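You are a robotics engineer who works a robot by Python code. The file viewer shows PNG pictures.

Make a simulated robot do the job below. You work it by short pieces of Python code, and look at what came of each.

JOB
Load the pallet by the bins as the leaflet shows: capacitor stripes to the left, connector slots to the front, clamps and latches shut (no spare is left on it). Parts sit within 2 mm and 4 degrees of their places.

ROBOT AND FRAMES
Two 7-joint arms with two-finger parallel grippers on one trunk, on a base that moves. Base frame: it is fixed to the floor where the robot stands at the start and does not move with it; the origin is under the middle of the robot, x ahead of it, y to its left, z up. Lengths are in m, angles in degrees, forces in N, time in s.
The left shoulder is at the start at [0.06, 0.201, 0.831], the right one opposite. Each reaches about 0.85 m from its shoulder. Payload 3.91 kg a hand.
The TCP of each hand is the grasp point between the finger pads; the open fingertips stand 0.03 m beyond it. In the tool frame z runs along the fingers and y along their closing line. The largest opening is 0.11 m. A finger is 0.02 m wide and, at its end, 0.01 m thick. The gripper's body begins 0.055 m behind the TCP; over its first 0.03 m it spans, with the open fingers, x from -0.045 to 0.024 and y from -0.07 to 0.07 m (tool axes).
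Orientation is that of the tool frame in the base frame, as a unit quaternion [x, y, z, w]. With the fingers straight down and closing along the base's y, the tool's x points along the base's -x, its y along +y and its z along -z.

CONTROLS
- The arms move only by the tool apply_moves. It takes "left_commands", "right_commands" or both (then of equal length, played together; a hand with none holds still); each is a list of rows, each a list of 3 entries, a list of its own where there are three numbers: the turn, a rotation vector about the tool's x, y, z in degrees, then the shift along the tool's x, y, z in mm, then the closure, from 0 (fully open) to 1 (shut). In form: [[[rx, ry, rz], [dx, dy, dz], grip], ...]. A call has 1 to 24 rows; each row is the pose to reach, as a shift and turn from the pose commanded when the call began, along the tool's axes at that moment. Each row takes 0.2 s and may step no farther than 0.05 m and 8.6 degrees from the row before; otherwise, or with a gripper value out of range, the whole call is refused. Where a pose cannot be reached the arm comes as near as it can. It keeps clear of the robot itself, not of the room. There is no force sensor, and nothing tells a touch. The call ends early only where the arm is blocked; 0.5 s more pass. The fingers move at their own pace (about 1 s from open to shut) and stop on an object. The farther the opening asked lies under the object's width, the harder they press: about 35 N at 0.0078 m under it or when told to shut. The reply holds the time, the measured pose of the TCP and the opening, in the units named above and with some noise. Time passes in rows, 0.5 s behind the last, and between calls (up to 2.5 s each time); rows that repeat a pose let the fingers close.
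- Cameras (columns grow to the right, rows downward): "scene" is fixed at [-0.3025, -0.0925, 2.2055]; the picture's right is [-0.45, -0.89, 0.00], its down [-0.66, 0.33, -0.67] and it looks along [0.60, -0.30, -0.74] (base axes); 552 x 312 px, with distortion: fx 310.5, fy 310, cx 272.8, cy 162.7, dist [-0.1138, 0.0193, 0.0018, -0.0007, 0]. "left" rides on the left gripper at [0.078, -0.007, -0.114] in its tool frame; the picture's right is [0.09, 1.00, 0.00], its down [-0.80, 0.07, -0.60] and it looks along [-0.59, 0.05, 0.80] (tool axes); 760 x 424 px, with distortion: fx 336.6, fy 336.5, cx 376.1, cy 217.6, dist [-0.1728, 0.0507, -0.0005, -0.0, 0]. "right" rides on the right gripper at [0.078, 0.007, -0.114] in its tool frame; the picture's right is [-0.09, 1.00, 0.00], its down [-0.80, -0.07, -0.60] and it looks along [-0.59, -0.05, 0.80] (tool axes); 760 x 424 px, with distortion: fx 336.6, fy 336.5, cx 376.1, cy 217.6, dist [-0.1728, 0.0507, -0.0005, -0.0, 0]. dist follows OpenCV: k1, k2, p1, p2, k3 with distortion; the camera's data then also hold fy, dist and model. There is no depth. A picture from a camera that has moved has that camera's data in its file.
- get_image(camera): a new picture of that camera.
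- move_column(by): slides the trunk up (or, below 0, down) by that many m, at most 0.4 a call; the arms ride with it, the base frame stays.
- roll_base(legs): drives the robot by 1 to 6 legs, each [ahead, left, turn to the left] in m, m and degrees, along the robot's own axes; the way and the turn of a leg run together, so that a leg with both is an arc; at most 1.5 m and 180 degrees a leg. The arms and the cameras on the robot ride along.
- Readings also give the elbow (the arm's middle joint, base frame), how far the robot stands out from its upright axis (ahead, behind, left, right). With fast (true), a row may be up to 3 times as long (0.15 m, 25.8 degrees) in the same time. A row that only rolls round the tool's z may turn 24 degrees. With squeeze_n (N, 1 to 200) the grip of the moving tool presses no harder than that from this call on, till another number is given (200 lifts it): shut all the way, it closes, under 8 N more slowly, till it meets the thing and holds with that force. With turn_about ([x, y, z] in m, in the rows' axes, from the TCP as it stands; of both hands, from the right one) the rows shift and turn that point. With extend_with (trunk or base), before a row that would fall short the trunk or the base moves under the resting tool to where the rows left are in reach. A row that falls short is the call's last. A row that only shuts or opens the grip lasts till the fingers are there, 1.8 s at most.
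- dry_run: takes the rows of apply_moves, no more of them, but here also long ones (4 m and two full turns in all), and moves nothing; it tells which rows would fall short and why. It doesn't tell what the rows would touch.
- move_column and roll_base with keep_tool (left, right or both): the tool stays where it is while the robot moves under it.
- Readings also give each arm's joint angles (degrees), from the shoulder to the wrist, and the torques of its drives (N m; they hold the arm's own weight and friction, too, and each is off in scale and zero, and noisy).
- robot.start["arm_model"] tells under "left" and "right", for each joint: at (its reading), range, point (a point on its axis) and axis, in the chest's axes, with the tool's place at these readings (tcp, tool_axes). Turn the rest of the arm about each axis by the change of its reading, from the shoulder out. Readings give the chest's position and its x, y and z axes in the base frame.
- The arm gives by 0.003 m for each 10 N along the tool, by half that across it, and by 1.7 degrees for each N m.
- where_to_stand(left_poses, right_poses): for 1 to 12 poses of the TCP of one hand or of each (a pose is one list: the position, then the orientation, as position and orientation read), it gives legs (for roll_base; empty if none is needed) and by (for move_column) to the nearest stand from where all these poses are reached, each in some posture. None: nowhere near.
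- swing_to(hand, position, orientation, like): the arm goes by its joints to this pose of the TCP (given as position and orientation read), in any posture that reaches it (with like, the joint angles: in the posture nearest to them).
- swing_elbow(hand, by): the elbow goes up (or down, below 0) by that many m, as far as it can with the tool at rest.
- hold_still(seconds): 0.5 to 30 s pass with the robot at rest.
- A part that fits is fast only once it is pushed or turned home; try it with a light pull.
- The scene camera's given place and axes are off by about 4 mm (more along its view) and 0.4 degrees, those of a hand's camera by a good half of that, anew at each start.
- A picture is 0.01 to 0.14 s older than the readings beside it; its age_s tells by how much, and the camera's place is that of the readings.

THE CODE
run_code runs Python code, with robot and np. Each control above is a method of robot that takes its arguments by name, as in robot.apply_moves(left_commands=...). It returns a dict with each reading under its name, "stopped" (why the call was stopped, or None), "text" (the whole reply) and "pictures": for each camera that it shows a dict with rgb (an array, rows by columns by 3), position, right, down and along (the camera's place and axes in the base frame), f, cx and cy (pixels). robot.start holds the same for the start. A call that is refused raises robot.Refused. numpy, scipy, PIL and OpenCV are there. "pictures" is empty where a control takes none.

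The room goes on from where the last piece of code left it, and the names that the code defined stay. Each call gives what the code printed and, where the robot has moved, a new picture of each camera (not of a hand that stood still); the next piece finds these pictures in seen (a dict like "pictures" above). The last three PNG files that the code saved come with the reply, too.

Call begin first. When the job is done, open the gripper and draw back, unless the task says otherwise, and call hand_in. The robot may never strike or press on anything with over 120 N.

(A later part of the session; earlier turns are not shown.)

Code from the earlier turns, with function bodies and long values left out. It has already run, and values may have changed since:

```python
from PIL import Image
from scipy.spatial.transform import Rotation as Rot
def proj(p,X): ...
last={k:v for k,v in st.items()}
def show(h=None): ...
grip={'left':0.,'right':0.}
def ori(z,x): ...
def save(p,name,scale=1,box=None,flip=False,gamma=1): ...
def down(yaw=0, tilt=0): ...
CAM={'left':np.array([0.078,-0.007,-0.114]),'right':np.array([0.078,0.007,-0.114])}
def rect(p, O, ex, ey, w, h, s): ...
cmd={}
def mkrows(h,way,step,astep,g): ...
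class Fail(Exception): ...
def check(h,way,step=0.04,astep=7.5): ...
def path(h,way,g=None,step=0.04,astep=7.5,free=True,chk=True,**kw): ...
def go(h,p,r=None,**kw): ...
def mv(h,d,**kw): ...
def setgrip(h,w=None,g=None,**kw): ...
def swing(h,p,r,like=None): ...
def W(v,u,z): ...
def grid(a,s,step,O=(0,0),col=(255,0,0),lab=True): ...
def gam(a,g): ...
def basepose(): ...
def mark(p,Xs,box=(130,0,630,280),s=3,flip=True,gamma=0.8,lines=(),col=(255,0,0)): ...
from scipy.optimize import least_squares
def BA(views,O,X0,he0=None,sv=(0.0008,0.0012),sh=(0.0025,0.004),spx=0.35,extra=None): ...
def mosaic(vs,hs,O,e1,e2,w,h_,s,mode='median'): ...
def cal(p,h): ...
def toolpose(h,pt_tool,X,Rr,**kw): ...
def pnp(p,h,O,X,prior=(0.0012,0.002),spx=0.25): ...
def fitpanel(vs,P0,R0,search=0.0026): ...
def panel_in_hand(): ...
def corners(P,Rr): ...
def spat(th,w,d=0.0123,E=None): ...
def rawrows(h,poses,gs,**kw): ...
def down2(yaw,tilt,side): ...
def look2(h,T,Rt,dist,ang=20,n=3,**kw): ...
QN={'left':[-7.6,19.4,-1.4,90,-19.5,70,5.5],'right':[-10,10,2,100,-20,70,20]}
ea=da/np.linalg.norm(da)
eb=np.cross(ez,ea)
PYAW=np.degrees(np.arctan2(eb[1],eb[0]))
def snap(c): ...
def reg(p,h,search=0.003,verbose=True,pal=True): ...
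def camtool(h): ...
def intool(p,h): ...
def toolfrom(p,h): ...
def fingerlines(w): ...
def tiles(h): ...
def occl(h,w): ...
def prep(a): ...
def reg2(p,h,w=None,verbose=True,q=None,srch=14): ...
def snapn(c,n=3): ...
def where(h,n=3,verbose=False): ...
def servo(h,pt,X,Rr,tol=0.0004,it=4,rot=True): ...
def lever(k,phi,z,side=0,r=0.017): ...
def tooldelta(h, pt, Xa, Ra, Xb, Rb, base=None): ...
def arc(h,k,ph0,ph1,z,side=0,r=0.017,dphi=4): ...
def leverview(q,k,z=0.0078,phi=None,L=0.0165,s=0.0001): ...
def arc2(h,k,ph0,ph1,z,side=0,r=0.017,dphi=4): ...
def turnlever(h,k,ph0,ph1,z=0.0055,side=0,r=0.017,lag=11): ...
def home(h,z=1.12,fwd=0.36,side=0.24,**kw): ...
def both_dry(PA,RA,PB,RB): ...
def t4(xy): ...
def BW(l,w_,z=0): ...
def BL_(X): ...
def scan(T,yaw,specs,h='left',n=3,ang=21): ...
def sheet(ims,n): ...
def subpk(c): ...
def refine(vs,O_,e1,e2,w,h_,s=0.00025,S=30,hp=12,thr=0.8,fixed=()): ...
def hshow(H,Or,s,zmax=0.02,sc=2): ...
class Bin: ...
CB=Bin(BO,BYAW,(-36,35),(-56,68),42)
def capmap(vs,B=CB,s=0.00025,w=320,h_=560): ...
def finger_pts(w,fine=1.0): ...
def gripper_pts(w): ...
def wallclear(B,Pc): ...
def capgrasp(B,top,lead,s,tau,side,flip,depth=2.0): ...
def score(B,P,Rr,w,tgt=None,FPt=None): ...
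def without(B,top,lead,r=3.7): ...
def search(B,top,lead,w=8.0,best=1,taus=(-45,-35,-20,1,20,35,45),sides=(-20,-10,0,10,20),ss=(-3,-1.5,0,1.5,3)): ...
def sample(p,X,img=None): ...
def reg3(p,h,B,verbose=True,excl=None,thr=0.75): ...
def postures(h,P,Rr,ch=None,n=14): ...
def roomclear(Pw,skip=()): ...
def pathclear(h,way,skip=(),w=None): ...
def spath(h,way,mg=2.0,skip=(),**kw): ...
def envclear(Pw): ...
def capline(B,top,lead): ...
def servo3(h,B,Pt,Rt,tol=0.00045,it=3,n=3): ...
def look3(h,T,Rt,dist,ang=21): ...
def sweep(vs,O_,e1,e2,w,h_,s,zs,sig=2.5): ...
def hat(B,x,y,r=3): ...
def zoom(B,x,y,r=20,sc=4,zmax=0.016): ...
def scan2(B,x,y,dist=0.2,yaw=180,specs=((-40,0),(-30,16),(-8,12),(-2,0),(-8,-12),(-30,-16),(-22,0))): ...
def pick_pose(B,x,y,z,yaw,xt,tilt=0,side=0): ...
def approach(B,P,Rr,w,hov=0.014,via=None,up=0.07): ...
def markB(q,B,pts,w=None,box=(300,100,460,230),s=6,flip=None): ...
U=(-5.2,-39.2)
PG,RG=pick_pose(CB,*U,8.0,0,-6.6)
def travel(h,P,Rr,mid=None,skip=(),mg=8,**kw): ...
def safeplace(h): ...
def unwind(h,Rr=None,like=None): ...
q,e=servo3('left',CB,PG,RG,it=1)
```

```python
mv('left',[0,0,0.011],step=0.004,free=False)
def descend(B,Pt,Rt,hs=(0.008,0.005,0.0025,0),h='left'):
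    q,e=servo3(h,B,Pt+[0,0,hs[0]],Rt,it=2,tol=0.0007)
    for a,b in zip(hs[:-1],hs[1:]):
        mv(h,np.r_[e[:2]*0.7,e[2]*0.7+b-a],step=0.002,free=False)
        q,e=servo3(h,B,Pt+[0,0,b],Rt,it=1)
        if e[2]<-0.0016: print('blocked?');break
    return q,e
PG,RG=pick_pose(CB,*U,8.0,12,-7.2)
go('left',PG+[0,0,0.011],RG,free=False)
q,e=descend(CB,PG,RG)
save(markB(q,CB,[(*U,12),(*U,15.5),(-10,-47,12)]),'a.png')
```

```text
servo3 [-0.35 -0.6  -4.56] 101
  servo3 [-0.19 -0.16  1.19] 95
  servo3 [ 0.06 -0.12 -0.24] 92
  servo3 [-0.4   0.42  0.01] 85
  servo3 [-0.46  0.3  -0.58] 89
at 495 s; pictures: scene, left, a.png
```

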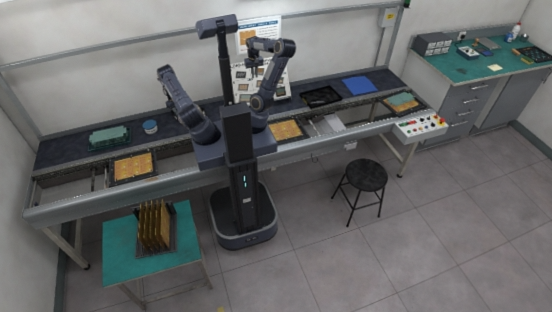

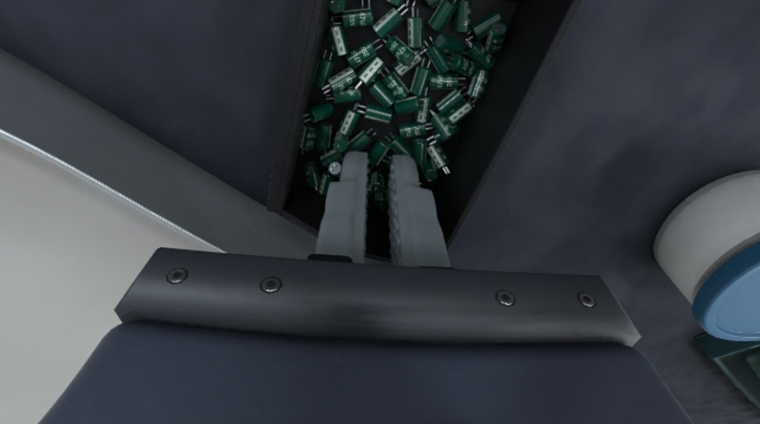

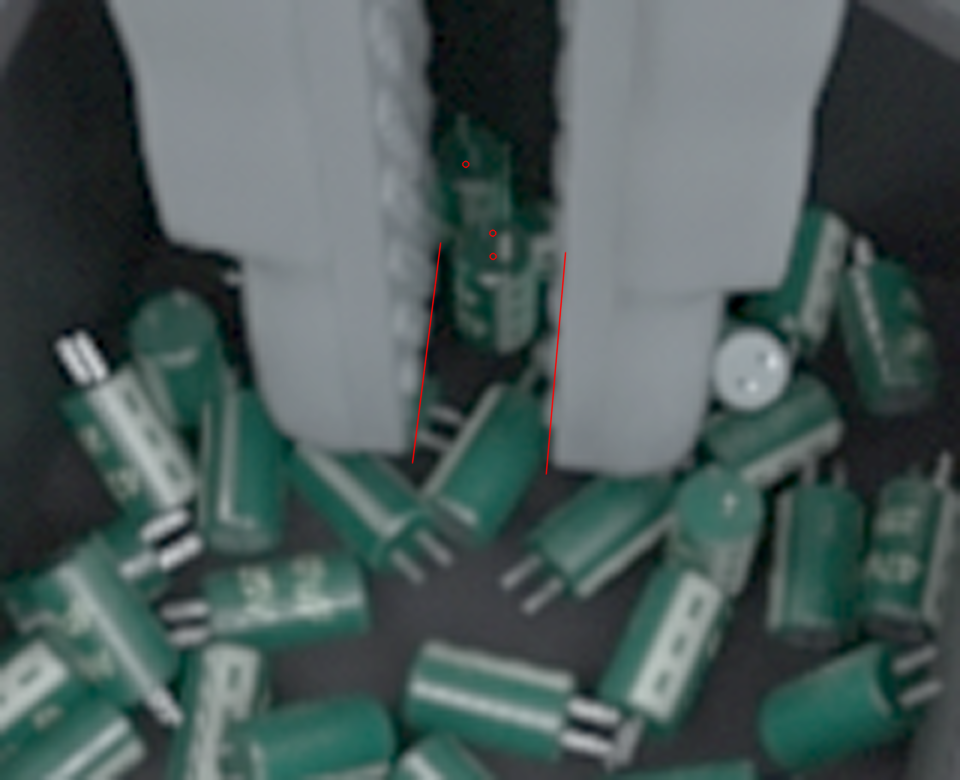

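```python
print(setgrip('left',g=1.0,squeeze_n=12))
qa=reg3(snapn('left',3),'left',CB)
mv('left',[0,0,0.025],step=0.005,free=False);print(last['left_width'])
qb=reg3(snapn('left',3),'left',CB)
save(np.hstack([markB(qa,CB,[],box=(320,110,440,230)),markB(qb,CB,[],box=(320,110,440,230))]),'a.png')
```

```text
0.0051
reg3 89 [-1.3 -0.6 -0.  -0.  -0.9 -1.9] 0.45
0.0052
reg3 99 [-1.8 -1.3  1.4 -0.9 -0.9  0.7] 0.44
at 498 s; pictures: scene, left, a.png
```

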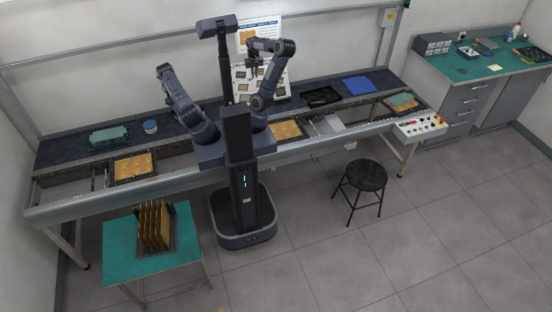

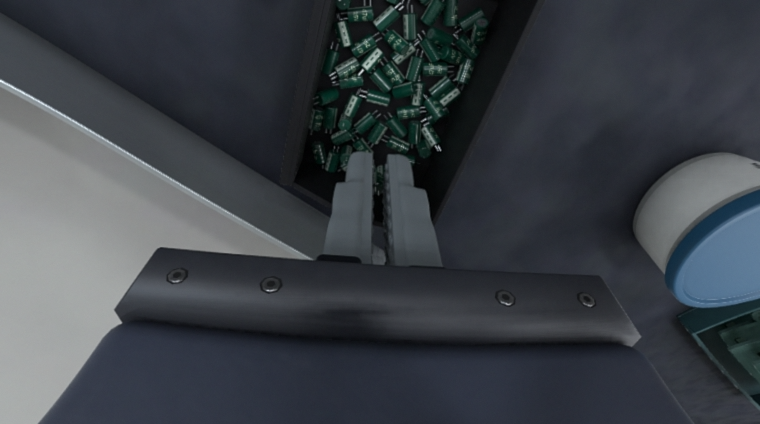

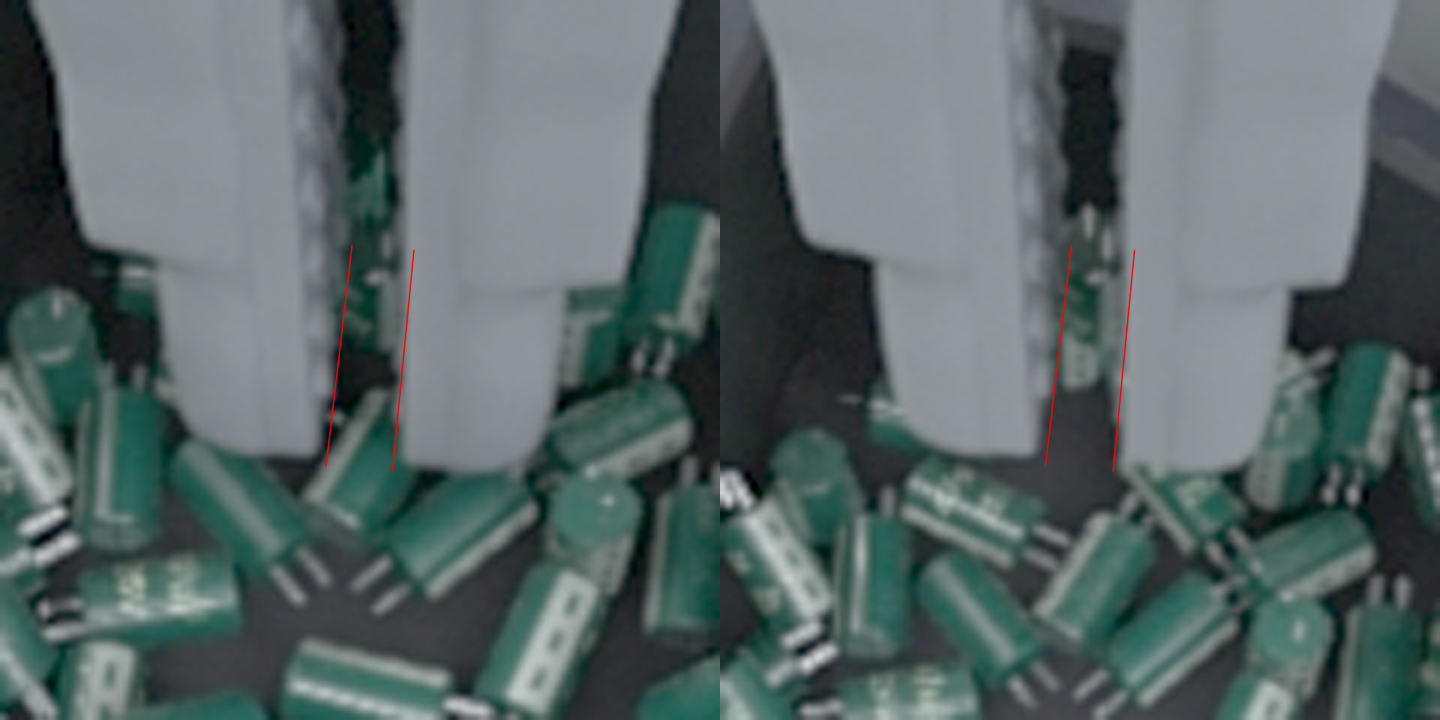

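```python
def hflat(roll):  # left hand level, pointing right; roll 0: camera toward the robot, 90: camera down
    x=Rot.from_rotvec(ea*np.radians(roll)).apply(-eb);x=x if roll==0 or (x[2]<0)==(np.sin(np.radians(roll))>0) else Rot.from_rotvec(-ea*np.radians(roll)).apply(-eb)
    return ori(ea,x)
H0=W(1.42,-0.35,0.93)
spath('left',[(cmd['left'][0]+[0,0,0.09],cmd['left'][1])],step=0.02)
cA=np.array([-0.0072,0,0.034]);RA=hflat(0)
go('right',W(1.36,-0.68,1.12),down(PYAW+30,0),g=0)
travel('left',H0-RA.apply(cA),RA,mid=W(1.44,-0.2,0.98),step=0.025,astep=6);show('left')
def lookR(T,Rt,dist,ang=22,n=5,h='right'):
    d=Rt.apply([-np.sin(np.radians(ang)),0,np.cos(np.radians(ang))]);travel(h,np.array(T)-dist*d-Rt.apply(CAM[h]),Rt);return cal(snapn(h,n),h)
v1=lookR(H0,down(PYAW+90,-15),0.19);show('right')
def inhand(v,h,c,e1,e2,r=0.02,s=0.00005,gamma=0.6,step=0.002):
    P,Rr=cmd[h];e1=np.array(e1,float);e2=np.array(e2,float);n=int(2*r/s)
    return grid(gam(rect(v,P+Rr.apply(c),Rr.apply(e1),Rr.apply(e2),n,n,s),gamma),s,step,(np.dot(c,e1),np.dot(c,e2)))
own=snapn('left',4)
save(np.hstack([inhand(v1,'left',[0,0,0.03],[0,0,1],[1,0,0]),mark(intool(own,'left'),[],box=(340,120,420,220),s=8,gamma=0.6)]),'a.png')
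```

```text
left [1.3644, -0.4866, 0.9296] [-0.048, -0.705, 0.706, 0.049] w 0.0052 q [53.1, 77.5, 39.3, 108.5, 28.0, 43.9, -55.6] elb [1.3004, -0.0439, 1.1094]
t 508.0 base [0.9829, -0.4833, -7.8] trunk [-0.575, 0.015] out [0.436, 0.287, 0.554, 0.39]
right [1.3753, -0.4988, 0.9886] [-0.651, 0.746, -0.09, -0.102] w 0.11 q [-46.5, 51.8, -7.2, 94.3, -23.8, 60.8, -32.4] elb [1.2134, -0.6043, 1.391]
t 510.4 base [0.9829, -0.4833, -7.8] trunk [-0.575, 0.015] out [0.463, 0.287, 0.555, 0.297]
at 510 s; pictures: scene, right, left, a.png
```

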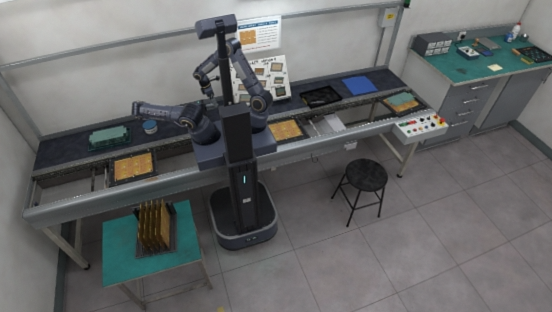

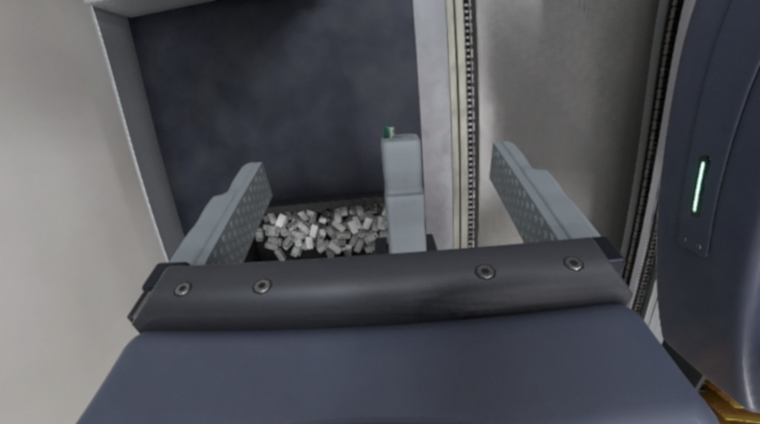

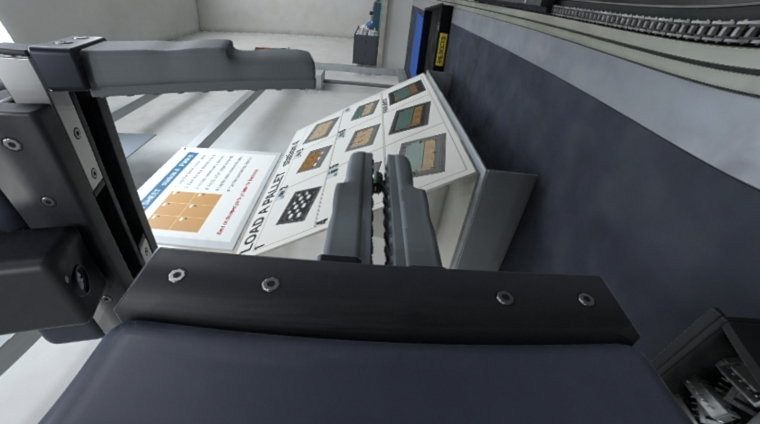

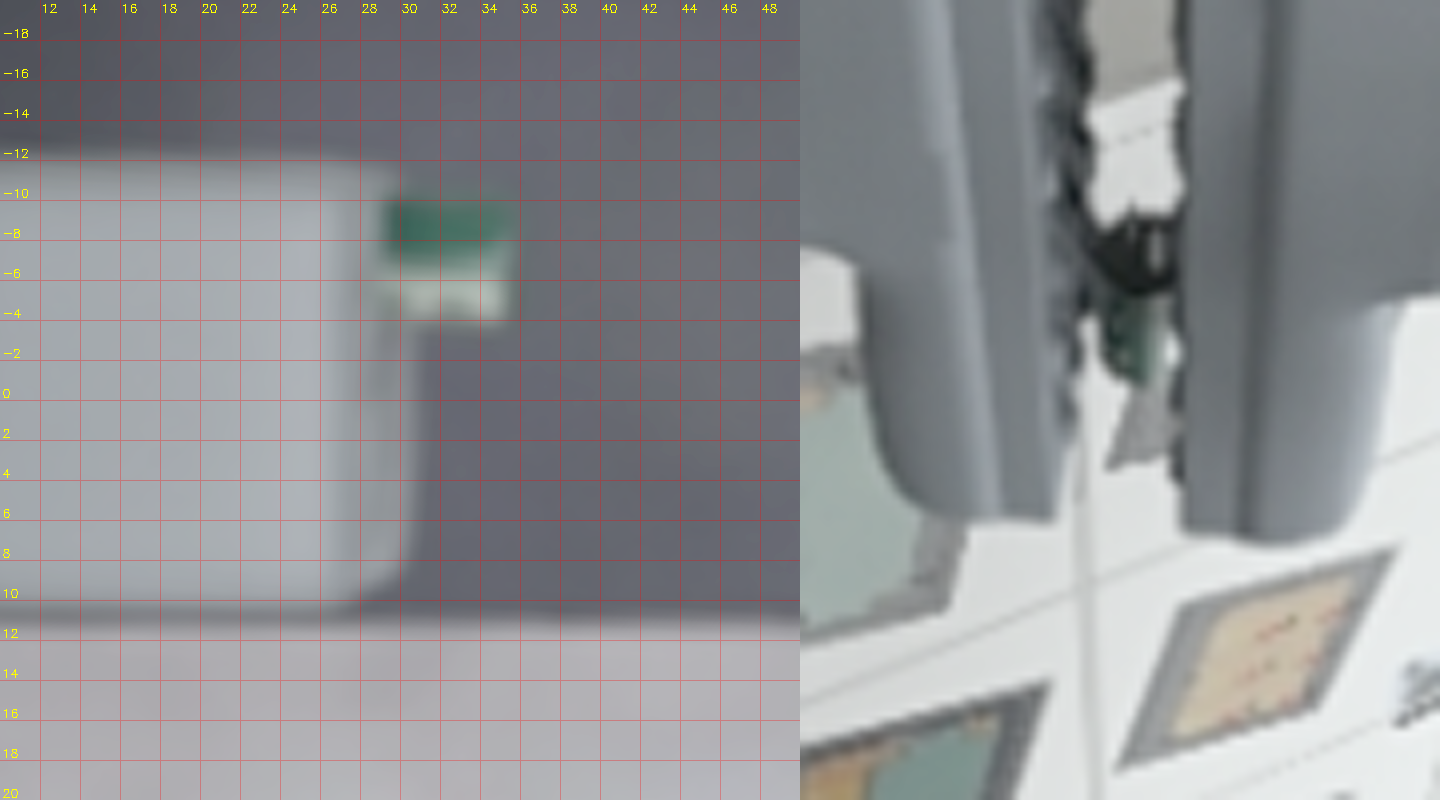

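```python
def frame(z,x,o): return np.array(o,float),ori(z,x)
def comp(A,B): return A[0]+A[1].apply(B[0]),A[1]*B[1]
def inv(A): return -A[1].inv().apply(A[0]),A[1].inv()
# part frame: origin at the top face's centre, z toward the leads, x toward the stripe
an=np.radians(43);capA=frame([0,0,-1],[np.cos(an),-np.sin(an),0],[-0.0069,0,0.0358])
capB=frame([0,0,1],[-1,0,0],[0.005,0,0.030-0.0048])
setgrip('right',w=0.014)
go('right',W(1.38,-0.56,1.08),down(PYAW+90,20))
RA=hflat(-45);H0=W(1.40,-0.35,0.94);print(RA.apply([1,0,0]))
spath('left',[(H0-RA.apply(capA[0]),RA)],step=0.02,astep=6)
def Btarget(stand=0):
    P,Rr=comp(comp(cmd['left'],capA),inv(capB));return P-Rr.apply([0,0,stand]),Rr
PB,RB=Btarget(0.06);print(RB.apply([1,0,0]),pathclear('right',[(PB+[0,0,0.1],RB),(PB,RB)]))
travel('right',PB,RB,mid=PB+[0,0,0.1]);spath('right',[Btarget(0.018)],step=0.015);show()
def caplines(F,L=0.0112,r=0.00315):
    t=np.linspace(0,2*np.pi,17);c=lambda z:[(r*np.cos(a),r*np.sin(a),z) for a in t]
    return [F[0]+F[1].apply(l) for l in[c(0),c(L),[(r,0,0),(r,0,L)],[(.00125,0,L),(.00125,0,L+.0035)],[(-.00125,0,L),(-.00125,0,L+.0035)]]]
def fingl(F,w): 
    L=[]
    for s in(1,-1):
        y=s*(w/2+.0009);L.append(F[0]+F[1].apply([(.0093,y,0.01),(.0093,y,.0293),(-.0093,y,.0293),(-.0093,y,0.01)]))
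    return L
def duo(AB=None,box=(325,95,435,225),s=7,n=4,partlines=caplines,pics=None):
    # AB: pose of the right tool in the left tool's frame
    pl,pr=pics or (snapn('left',n),snapn('right',n));AB=comp(inv(cmd['left']),cmd['right']) if AB is None else AB;I=(np.zeros(3),Rot.identity());BA_=inv(AB)
    a=mark(intool(pl,'left'),[],box=box,s=s,gamma=0.55,flip=False,lines=fingl(AB,pr['w'])+partlines(capA))
    b=mark(intool(pr,'right'),[],box=box,s=s,gamma=0.55,flip=False,lines=fingl(BA_,pl['w'])+partlines(comp(BA_,capA)))
    save(np.hstack([a,b]),'a.png');return pl,pr
pics=duo()
```

```text
[-0.7009  0.0936  0.7071]
[ 0.0353 -0.0046 -0.9994] {'wall': np.float64(246.78010872568046), 'jar': np.float64(500.0253742792548), 'leaflet': np.float64(28.529376441818545), 'table': np.float64(70.05365076284431), 'CB': np.float64(239.79245305562344), 'KB': np.float64(177.78640841768564)}
left [1.3461, -0.4831, 0.944] [-0.225, 0.671, -0.633, -0.313] w 0.0052 q [47.9, 70.2, 31.2, 113.6, 41.9, 47.4, -23.0] elb [1.3125, -0.0612, 1.1585]
right [1.3399, -0.5607, 0.9453] [-0.475, 0.522, 0.455, 0.543] w 0.0138 q [46.1, 71.5, 31.9, 113.2, 44.0, 45.8, -161.1] elb [1.2012, -0.9704, 1.1537]
t 522.5 base [0.9829, -0.4833, -7.8] trunk [-0.575, 0.015] out [0.423, 0.287, 0.544, 0.536]
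at 522 s; pictures: scene, right, left, a.png
```

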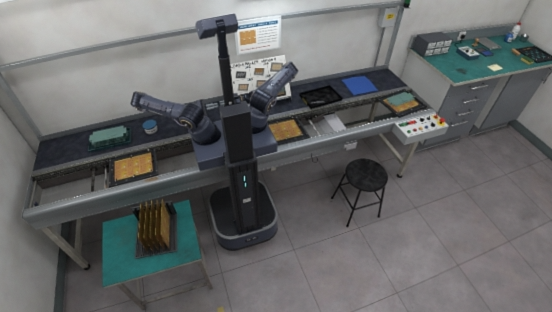

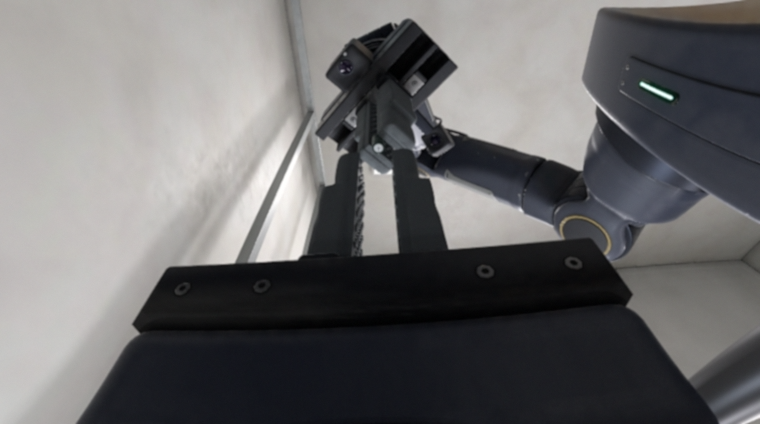

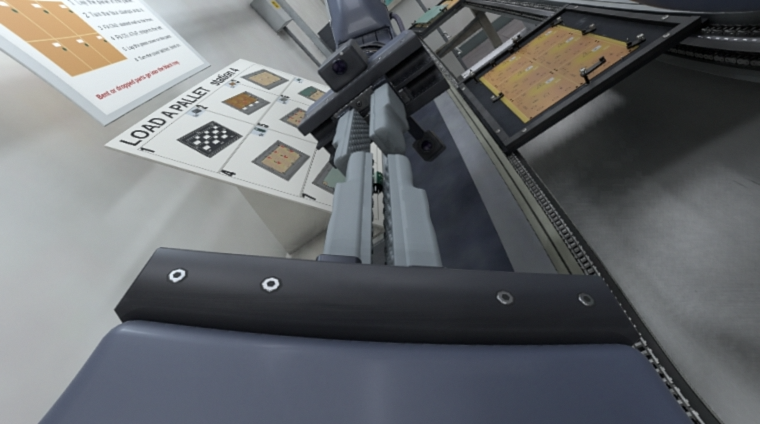

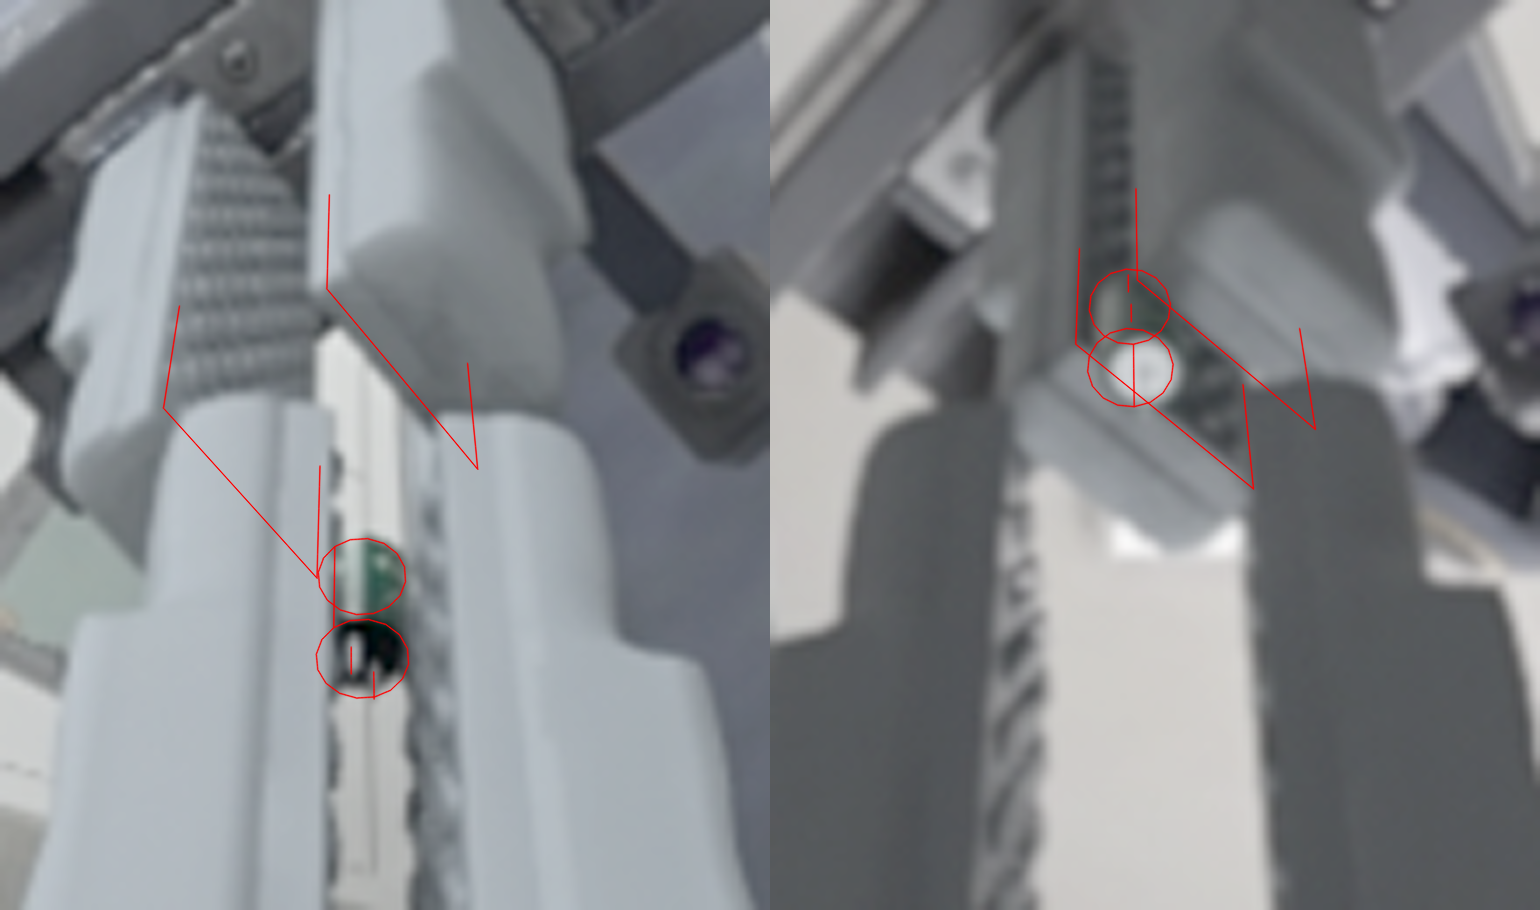

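```python
def mvt(h,d,**kw): return mv(h,cmd[h][1].apply(np.array(d)*1e-3),free=False,**kw)
ABoff=np.zeros(3)   # true minus commanded, right tool in the left tool's frame
mvt('right',[0,0.8,15],step=0.005)
def duo2(box=(345,125,415,205),s=11,**kw):
    AB=comp(inv(cmd['left']),cmd['right']);return duo((AB[0]+ABoff,AB[1]),box=box,s=s,**kw)
ABoff=-(cmd['left'][1].inv()*cmd['right'][1]).apply([0,0.0008,0])
pics=duo2()
```

```text
at 524 s; pictures: scene, right, a.png
```

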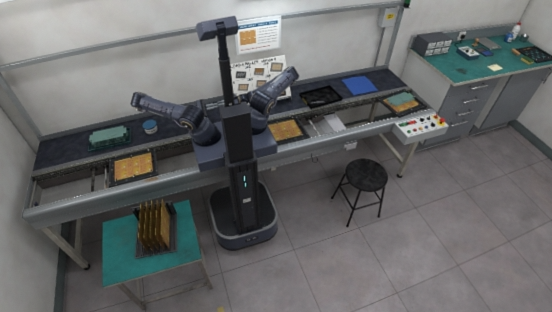

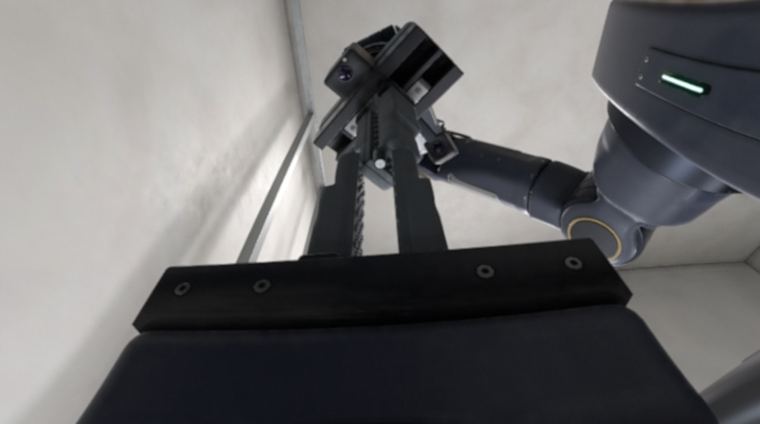

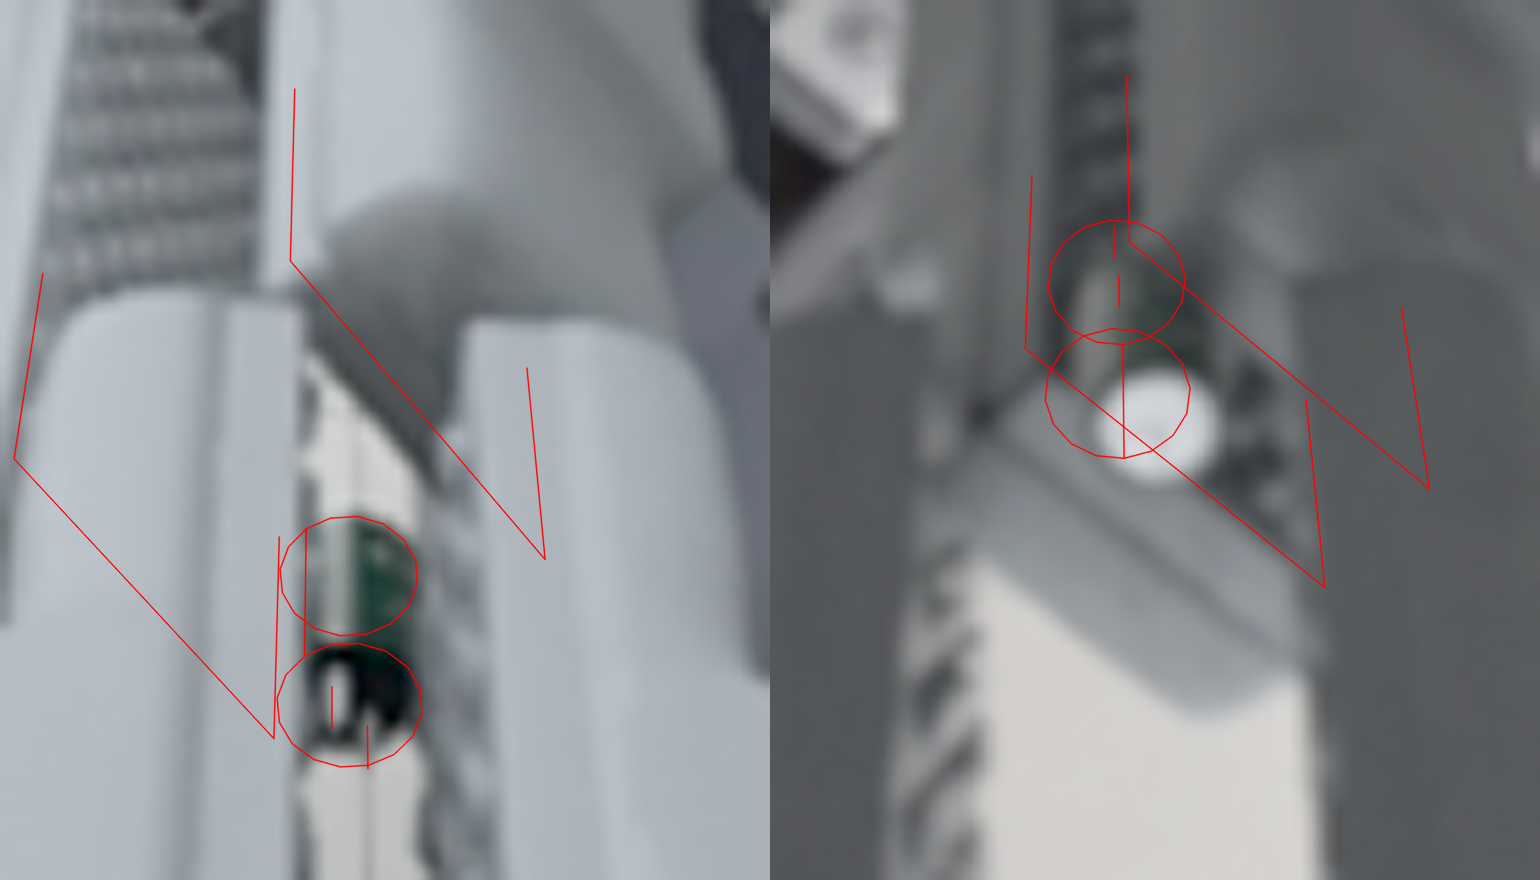

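```python
def partpts(F): return [F[0],F[0]+F[1].apply([0,0,0.0112])]
def fitAB(picks,box=(345,125,415,205),s=11,pp=None):
    global ABoff
    pl,pr=pics;AB0=comp(inv(cmd['left']),cmd['right']);wd=(box[2]-box[0])*s;pp=pp or partpts
    def model(off):
        AB=(AB0[0]+off,AB0[1]);BA_=inv(AB)
        Lp=np.vstack([l[1:3] for l in fingl(AB,pr['w'])]);Rp=np.vstack([l[1:3] for l in fingl(BA_,pl['w'])]+[pp(comp(BA_,capA))])
        return np.vstack([(proj(intool(pl,'left'),Lp)-box[:2]+.5)*s-.5,(proj(intool(pr,'right'),Rp)-box[:2]+.5)*s-.5+[wd,0]])
    M=model(ABoff);idx=[np.linalg.norm(M-a,axis=1).argmin() for a,b in picks];ob=np.array([b for a,b in picks],float)
    sol=least_squares(lambda x:np.r_[((model(ABoff+x*1e-3)[idx]-ob)/(0.5*s)).ravel(),x/2.0],np.zeros(3));ABoff=ABoff+sol.x*1e-3
    AB=(AB0[0]+ABoff,AB0[1]);c=comp(inv(AB),capA);print('shift',sol.x.round(2),'res',(sol.fun[:-3]*.5).round(1),'part in B',(c[0]*1e3).round(2),'want',capB[0]*1e3)
    return (c[0]-capB[0])*1e3
d=fitAB([((1118,393),(1157,426)),((290,260),(262,287))])
mvt('right',[d[0],d[1],0]);pics=duo2()
```

```text
shift [-1.18 -0.9  -1.6 ] res [-0.5 -1.2  0.4  1.2] part in B [ 4.85  1.31 26.55] want [ 5.   0.  25.2]
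at 525 s; pictures: scene, a.png
```

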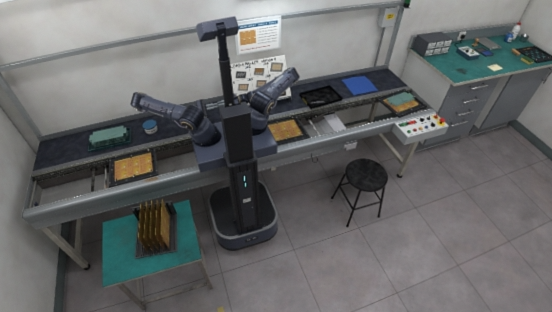

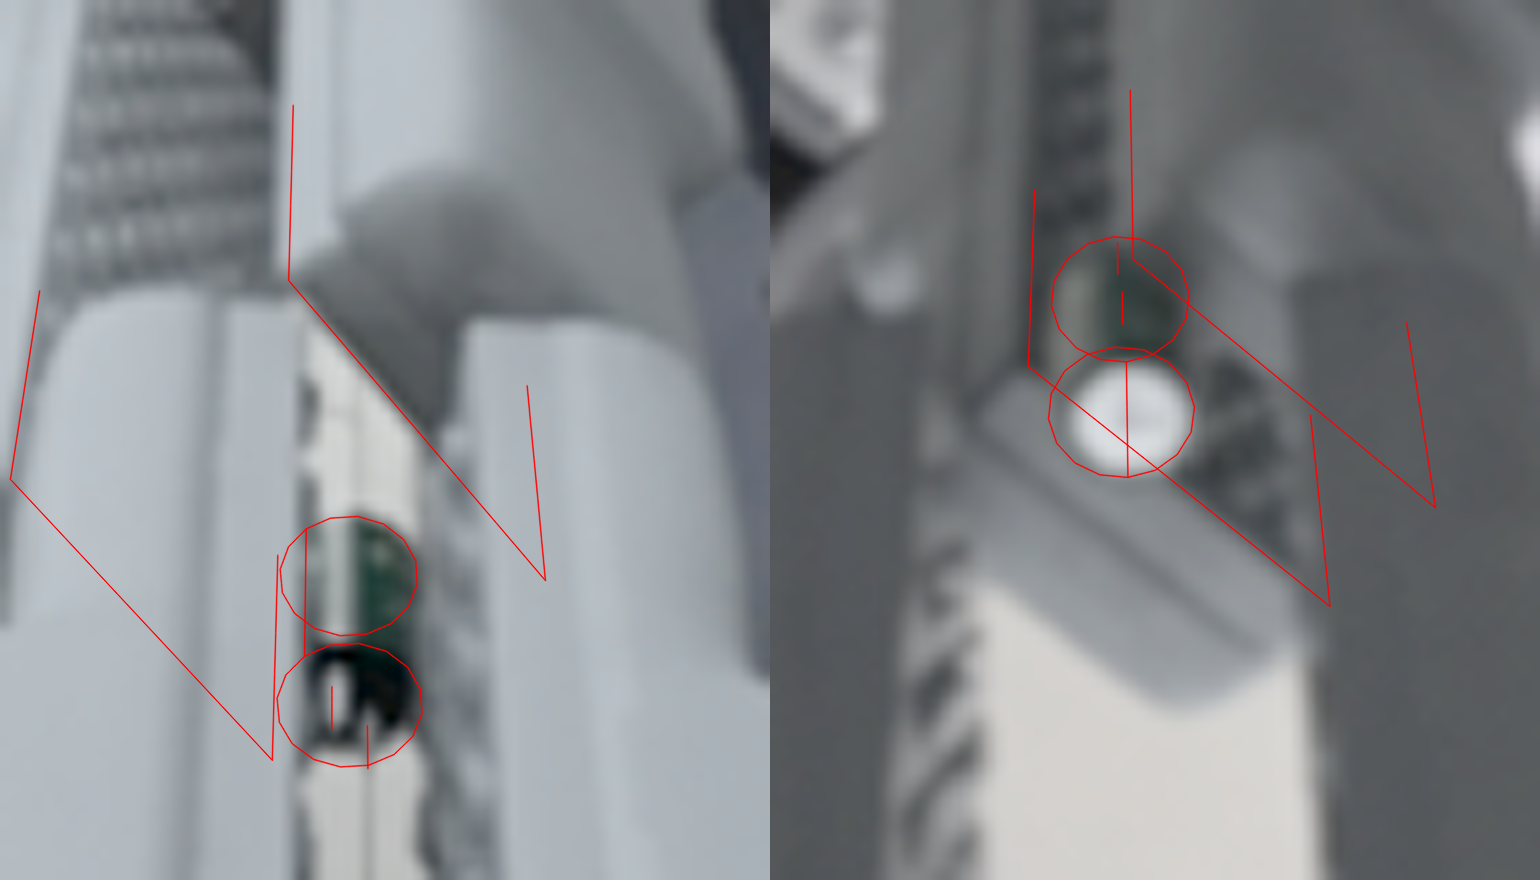

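```python
mvt('right',[0,0.2,1.2]);pics0=duo2();a0=np.array(Image.open('a.png'))
print(setgrip('right',g=1.0,squeeze_n=18),last['left_width'])
pics=duo2();a1=np.array(Image.open('a.png'));save(np.vstack([a0[150:750],a1[150:750]]),'a.png')
```

```text
0.005 0.0052
at 527 s; pictures: scene, right, a.png
```

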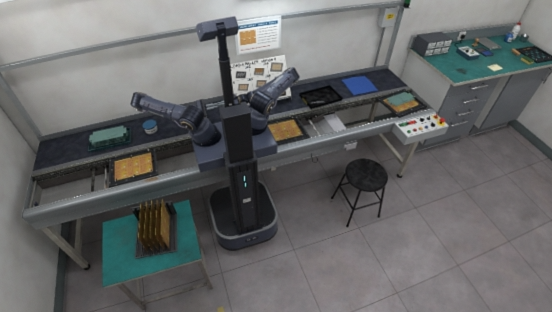

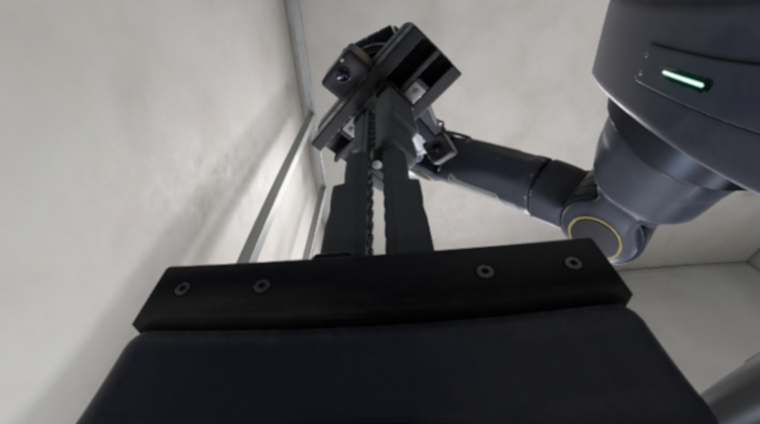

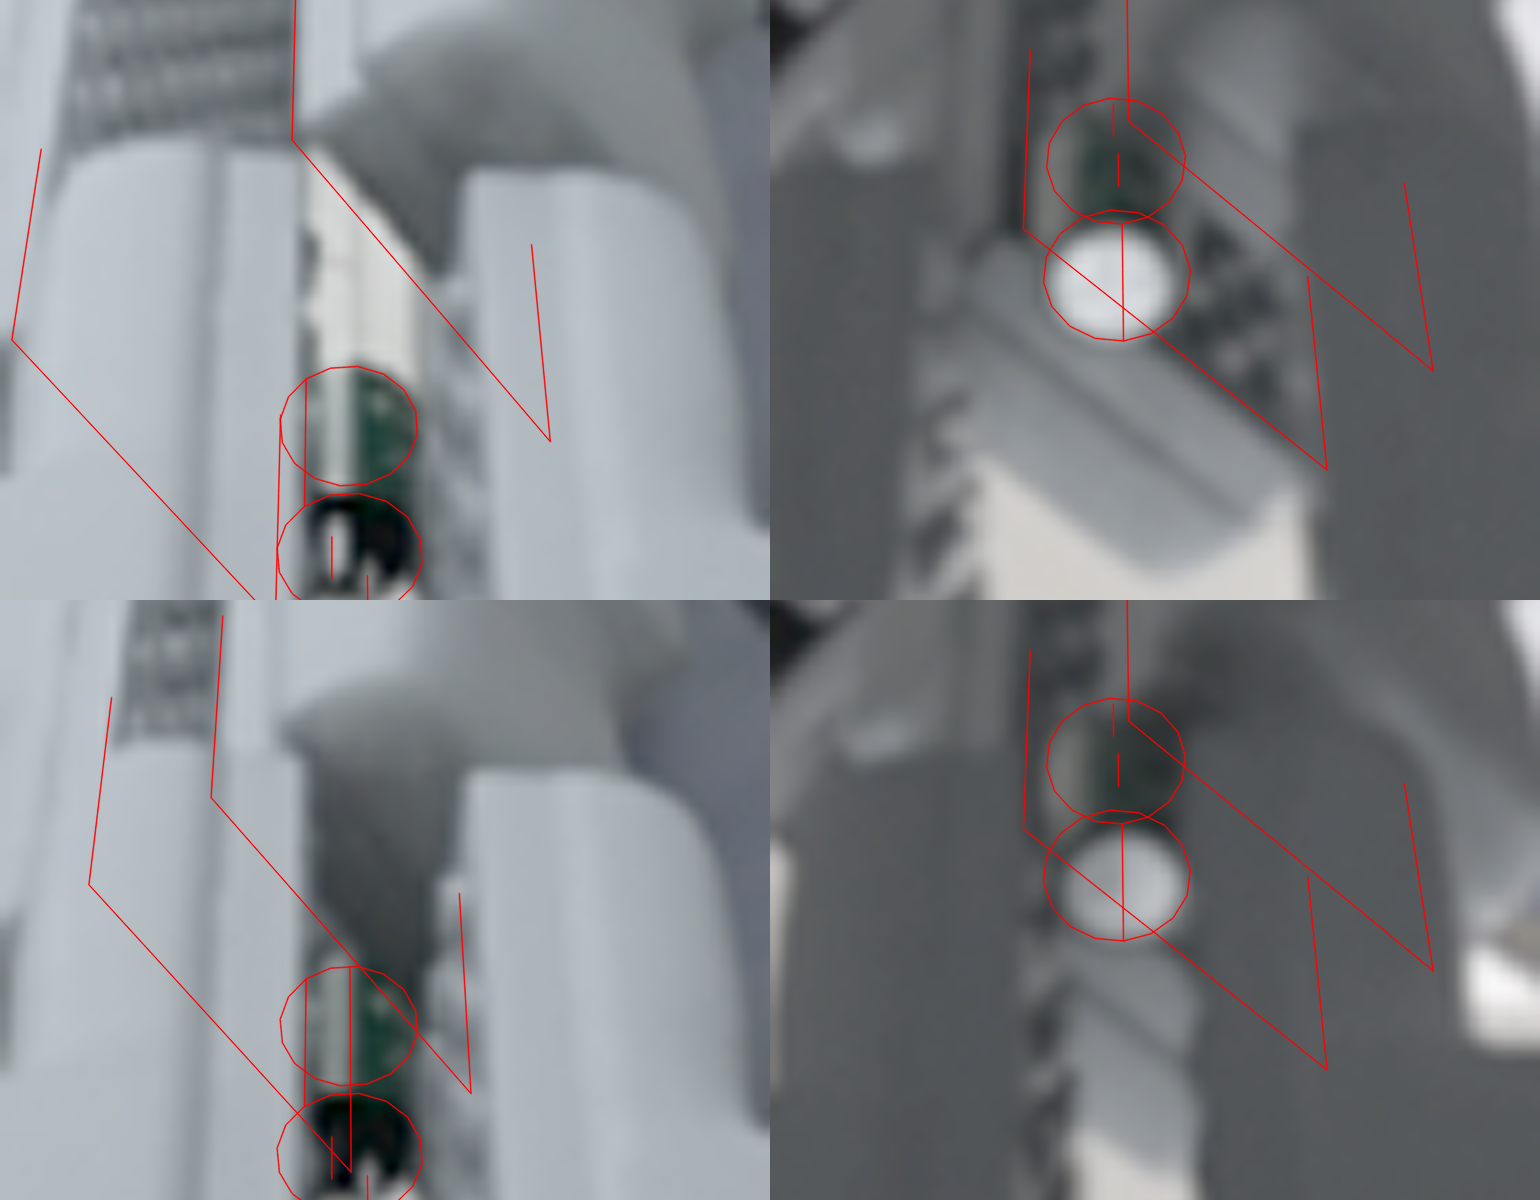

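```python
from scipy.spatial import cKDTree
def hull_pts(w):
    P=[(x,sg*(w/2+y),z) for sg in(1,-1) for x in(-10,0,10) for z in np.arange(-55,30.1,5) for y in(0,7,14 if z<5 else 10)]
    hw=max(54,w/2+16)
    P+=[(x,y,z) for x in np.linspace(-25,25,6) for y in np.linspace(-hw,hw,14) for z in np.linspace(-55,-102,6)]+[(x,y,z) for x in(-35,-45) for y in np.linspace(-18,18,5) for z in np.linspace(-55,-95,5)]
    P+=[(x,y,z) for x in np.linspace(72,106,5) for y in np.linspace(-18,18,5) for z in np.linspace(-104,-148,5)]+[(x,0,z) for x in(40,50,60) for z in(-125,-150)]+[(40*np.cos(t),40*np.sin(t),z) for t in np.arange(0,6.28,.3) for z in np.arange(-110,-260,-15)]
    return np.array(P,float)*1e-3
def handgap(FL,FR,wl=None,wr=None):
    wl=0.11*(1-grip['left']) if wl is None else wl;wr=0.11*(1-grip['right']) if wr is None else wr
    return cKDTree(FL[0]+FL[1].apply(hull_pts(max(wl,.006)*1e3))).query(FR[0]+FR[1].apply(hull_pts(max(wr,.006)*1e3)))[0].min()*1e3
def gapway(h,way): 
    o='right' if h=='left' else 'left';return min(handgap(*((F,cmd[o]) if h=='left' else (cmd[o],F))) for F in mkrows(h,way,0.015,5,0))
def campose(h,T,d,xhint,dist,ang=15):
    # camera at T - dist*d, T seen 'ang' degrees off the tool's z; xhint: rough direction of the tool's x
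    d=np.array(d,float);d/=np.linalg.norm(d);x=np.array(xhint,float);x-=d*(x@d);x/=np.linalg.norm(x);a=np.radians(ang)
    Rt=ori(d*np.cos(a)+x*np.sin(a),x*np.cos(a)-d*np.sin(a));return np.array(T)-dist*d-Rt.apply(camtool(h)[0]),Rt
print(setgrip('left',w=0.016));mvt('left',[0,0,-40],step=0.01);setgrip('left',w=0.11);print(last['right_width'])
Fc=comp(cmd['right'],capB);tipc=Fc[0]+Fc[1].apply([0,0,0.013]);zc=Fc[1].apply([0,0,1])
E=campose('left',tipc,-zc,cmd['left'][1].apply([1,0,0]),0.115,14);way=[(E[0]+0.06*zc,E[1]),E];print(gapway('left',way))
if gapway('left',way)>8: spath('left',way,step=0.02)
ve=cal(snapn('left',6),'left')
save(np.hstack([inhand(ve,'right',[0.005,0,0.0399],[1,0,0],[0,-1,0],r=0.008,s=0.00002,gamma=0.5,step=0.001),mark(intool(snapn('right',5),'right'),[],box=(350,125,410,205),s=10,gamma=0.6,flip=False,lines=caplines(capB))]),'a.png')
```

```text
0.0163
0.005
38.351312798746086
at 533 s; pictures: scene, left, a.png
```

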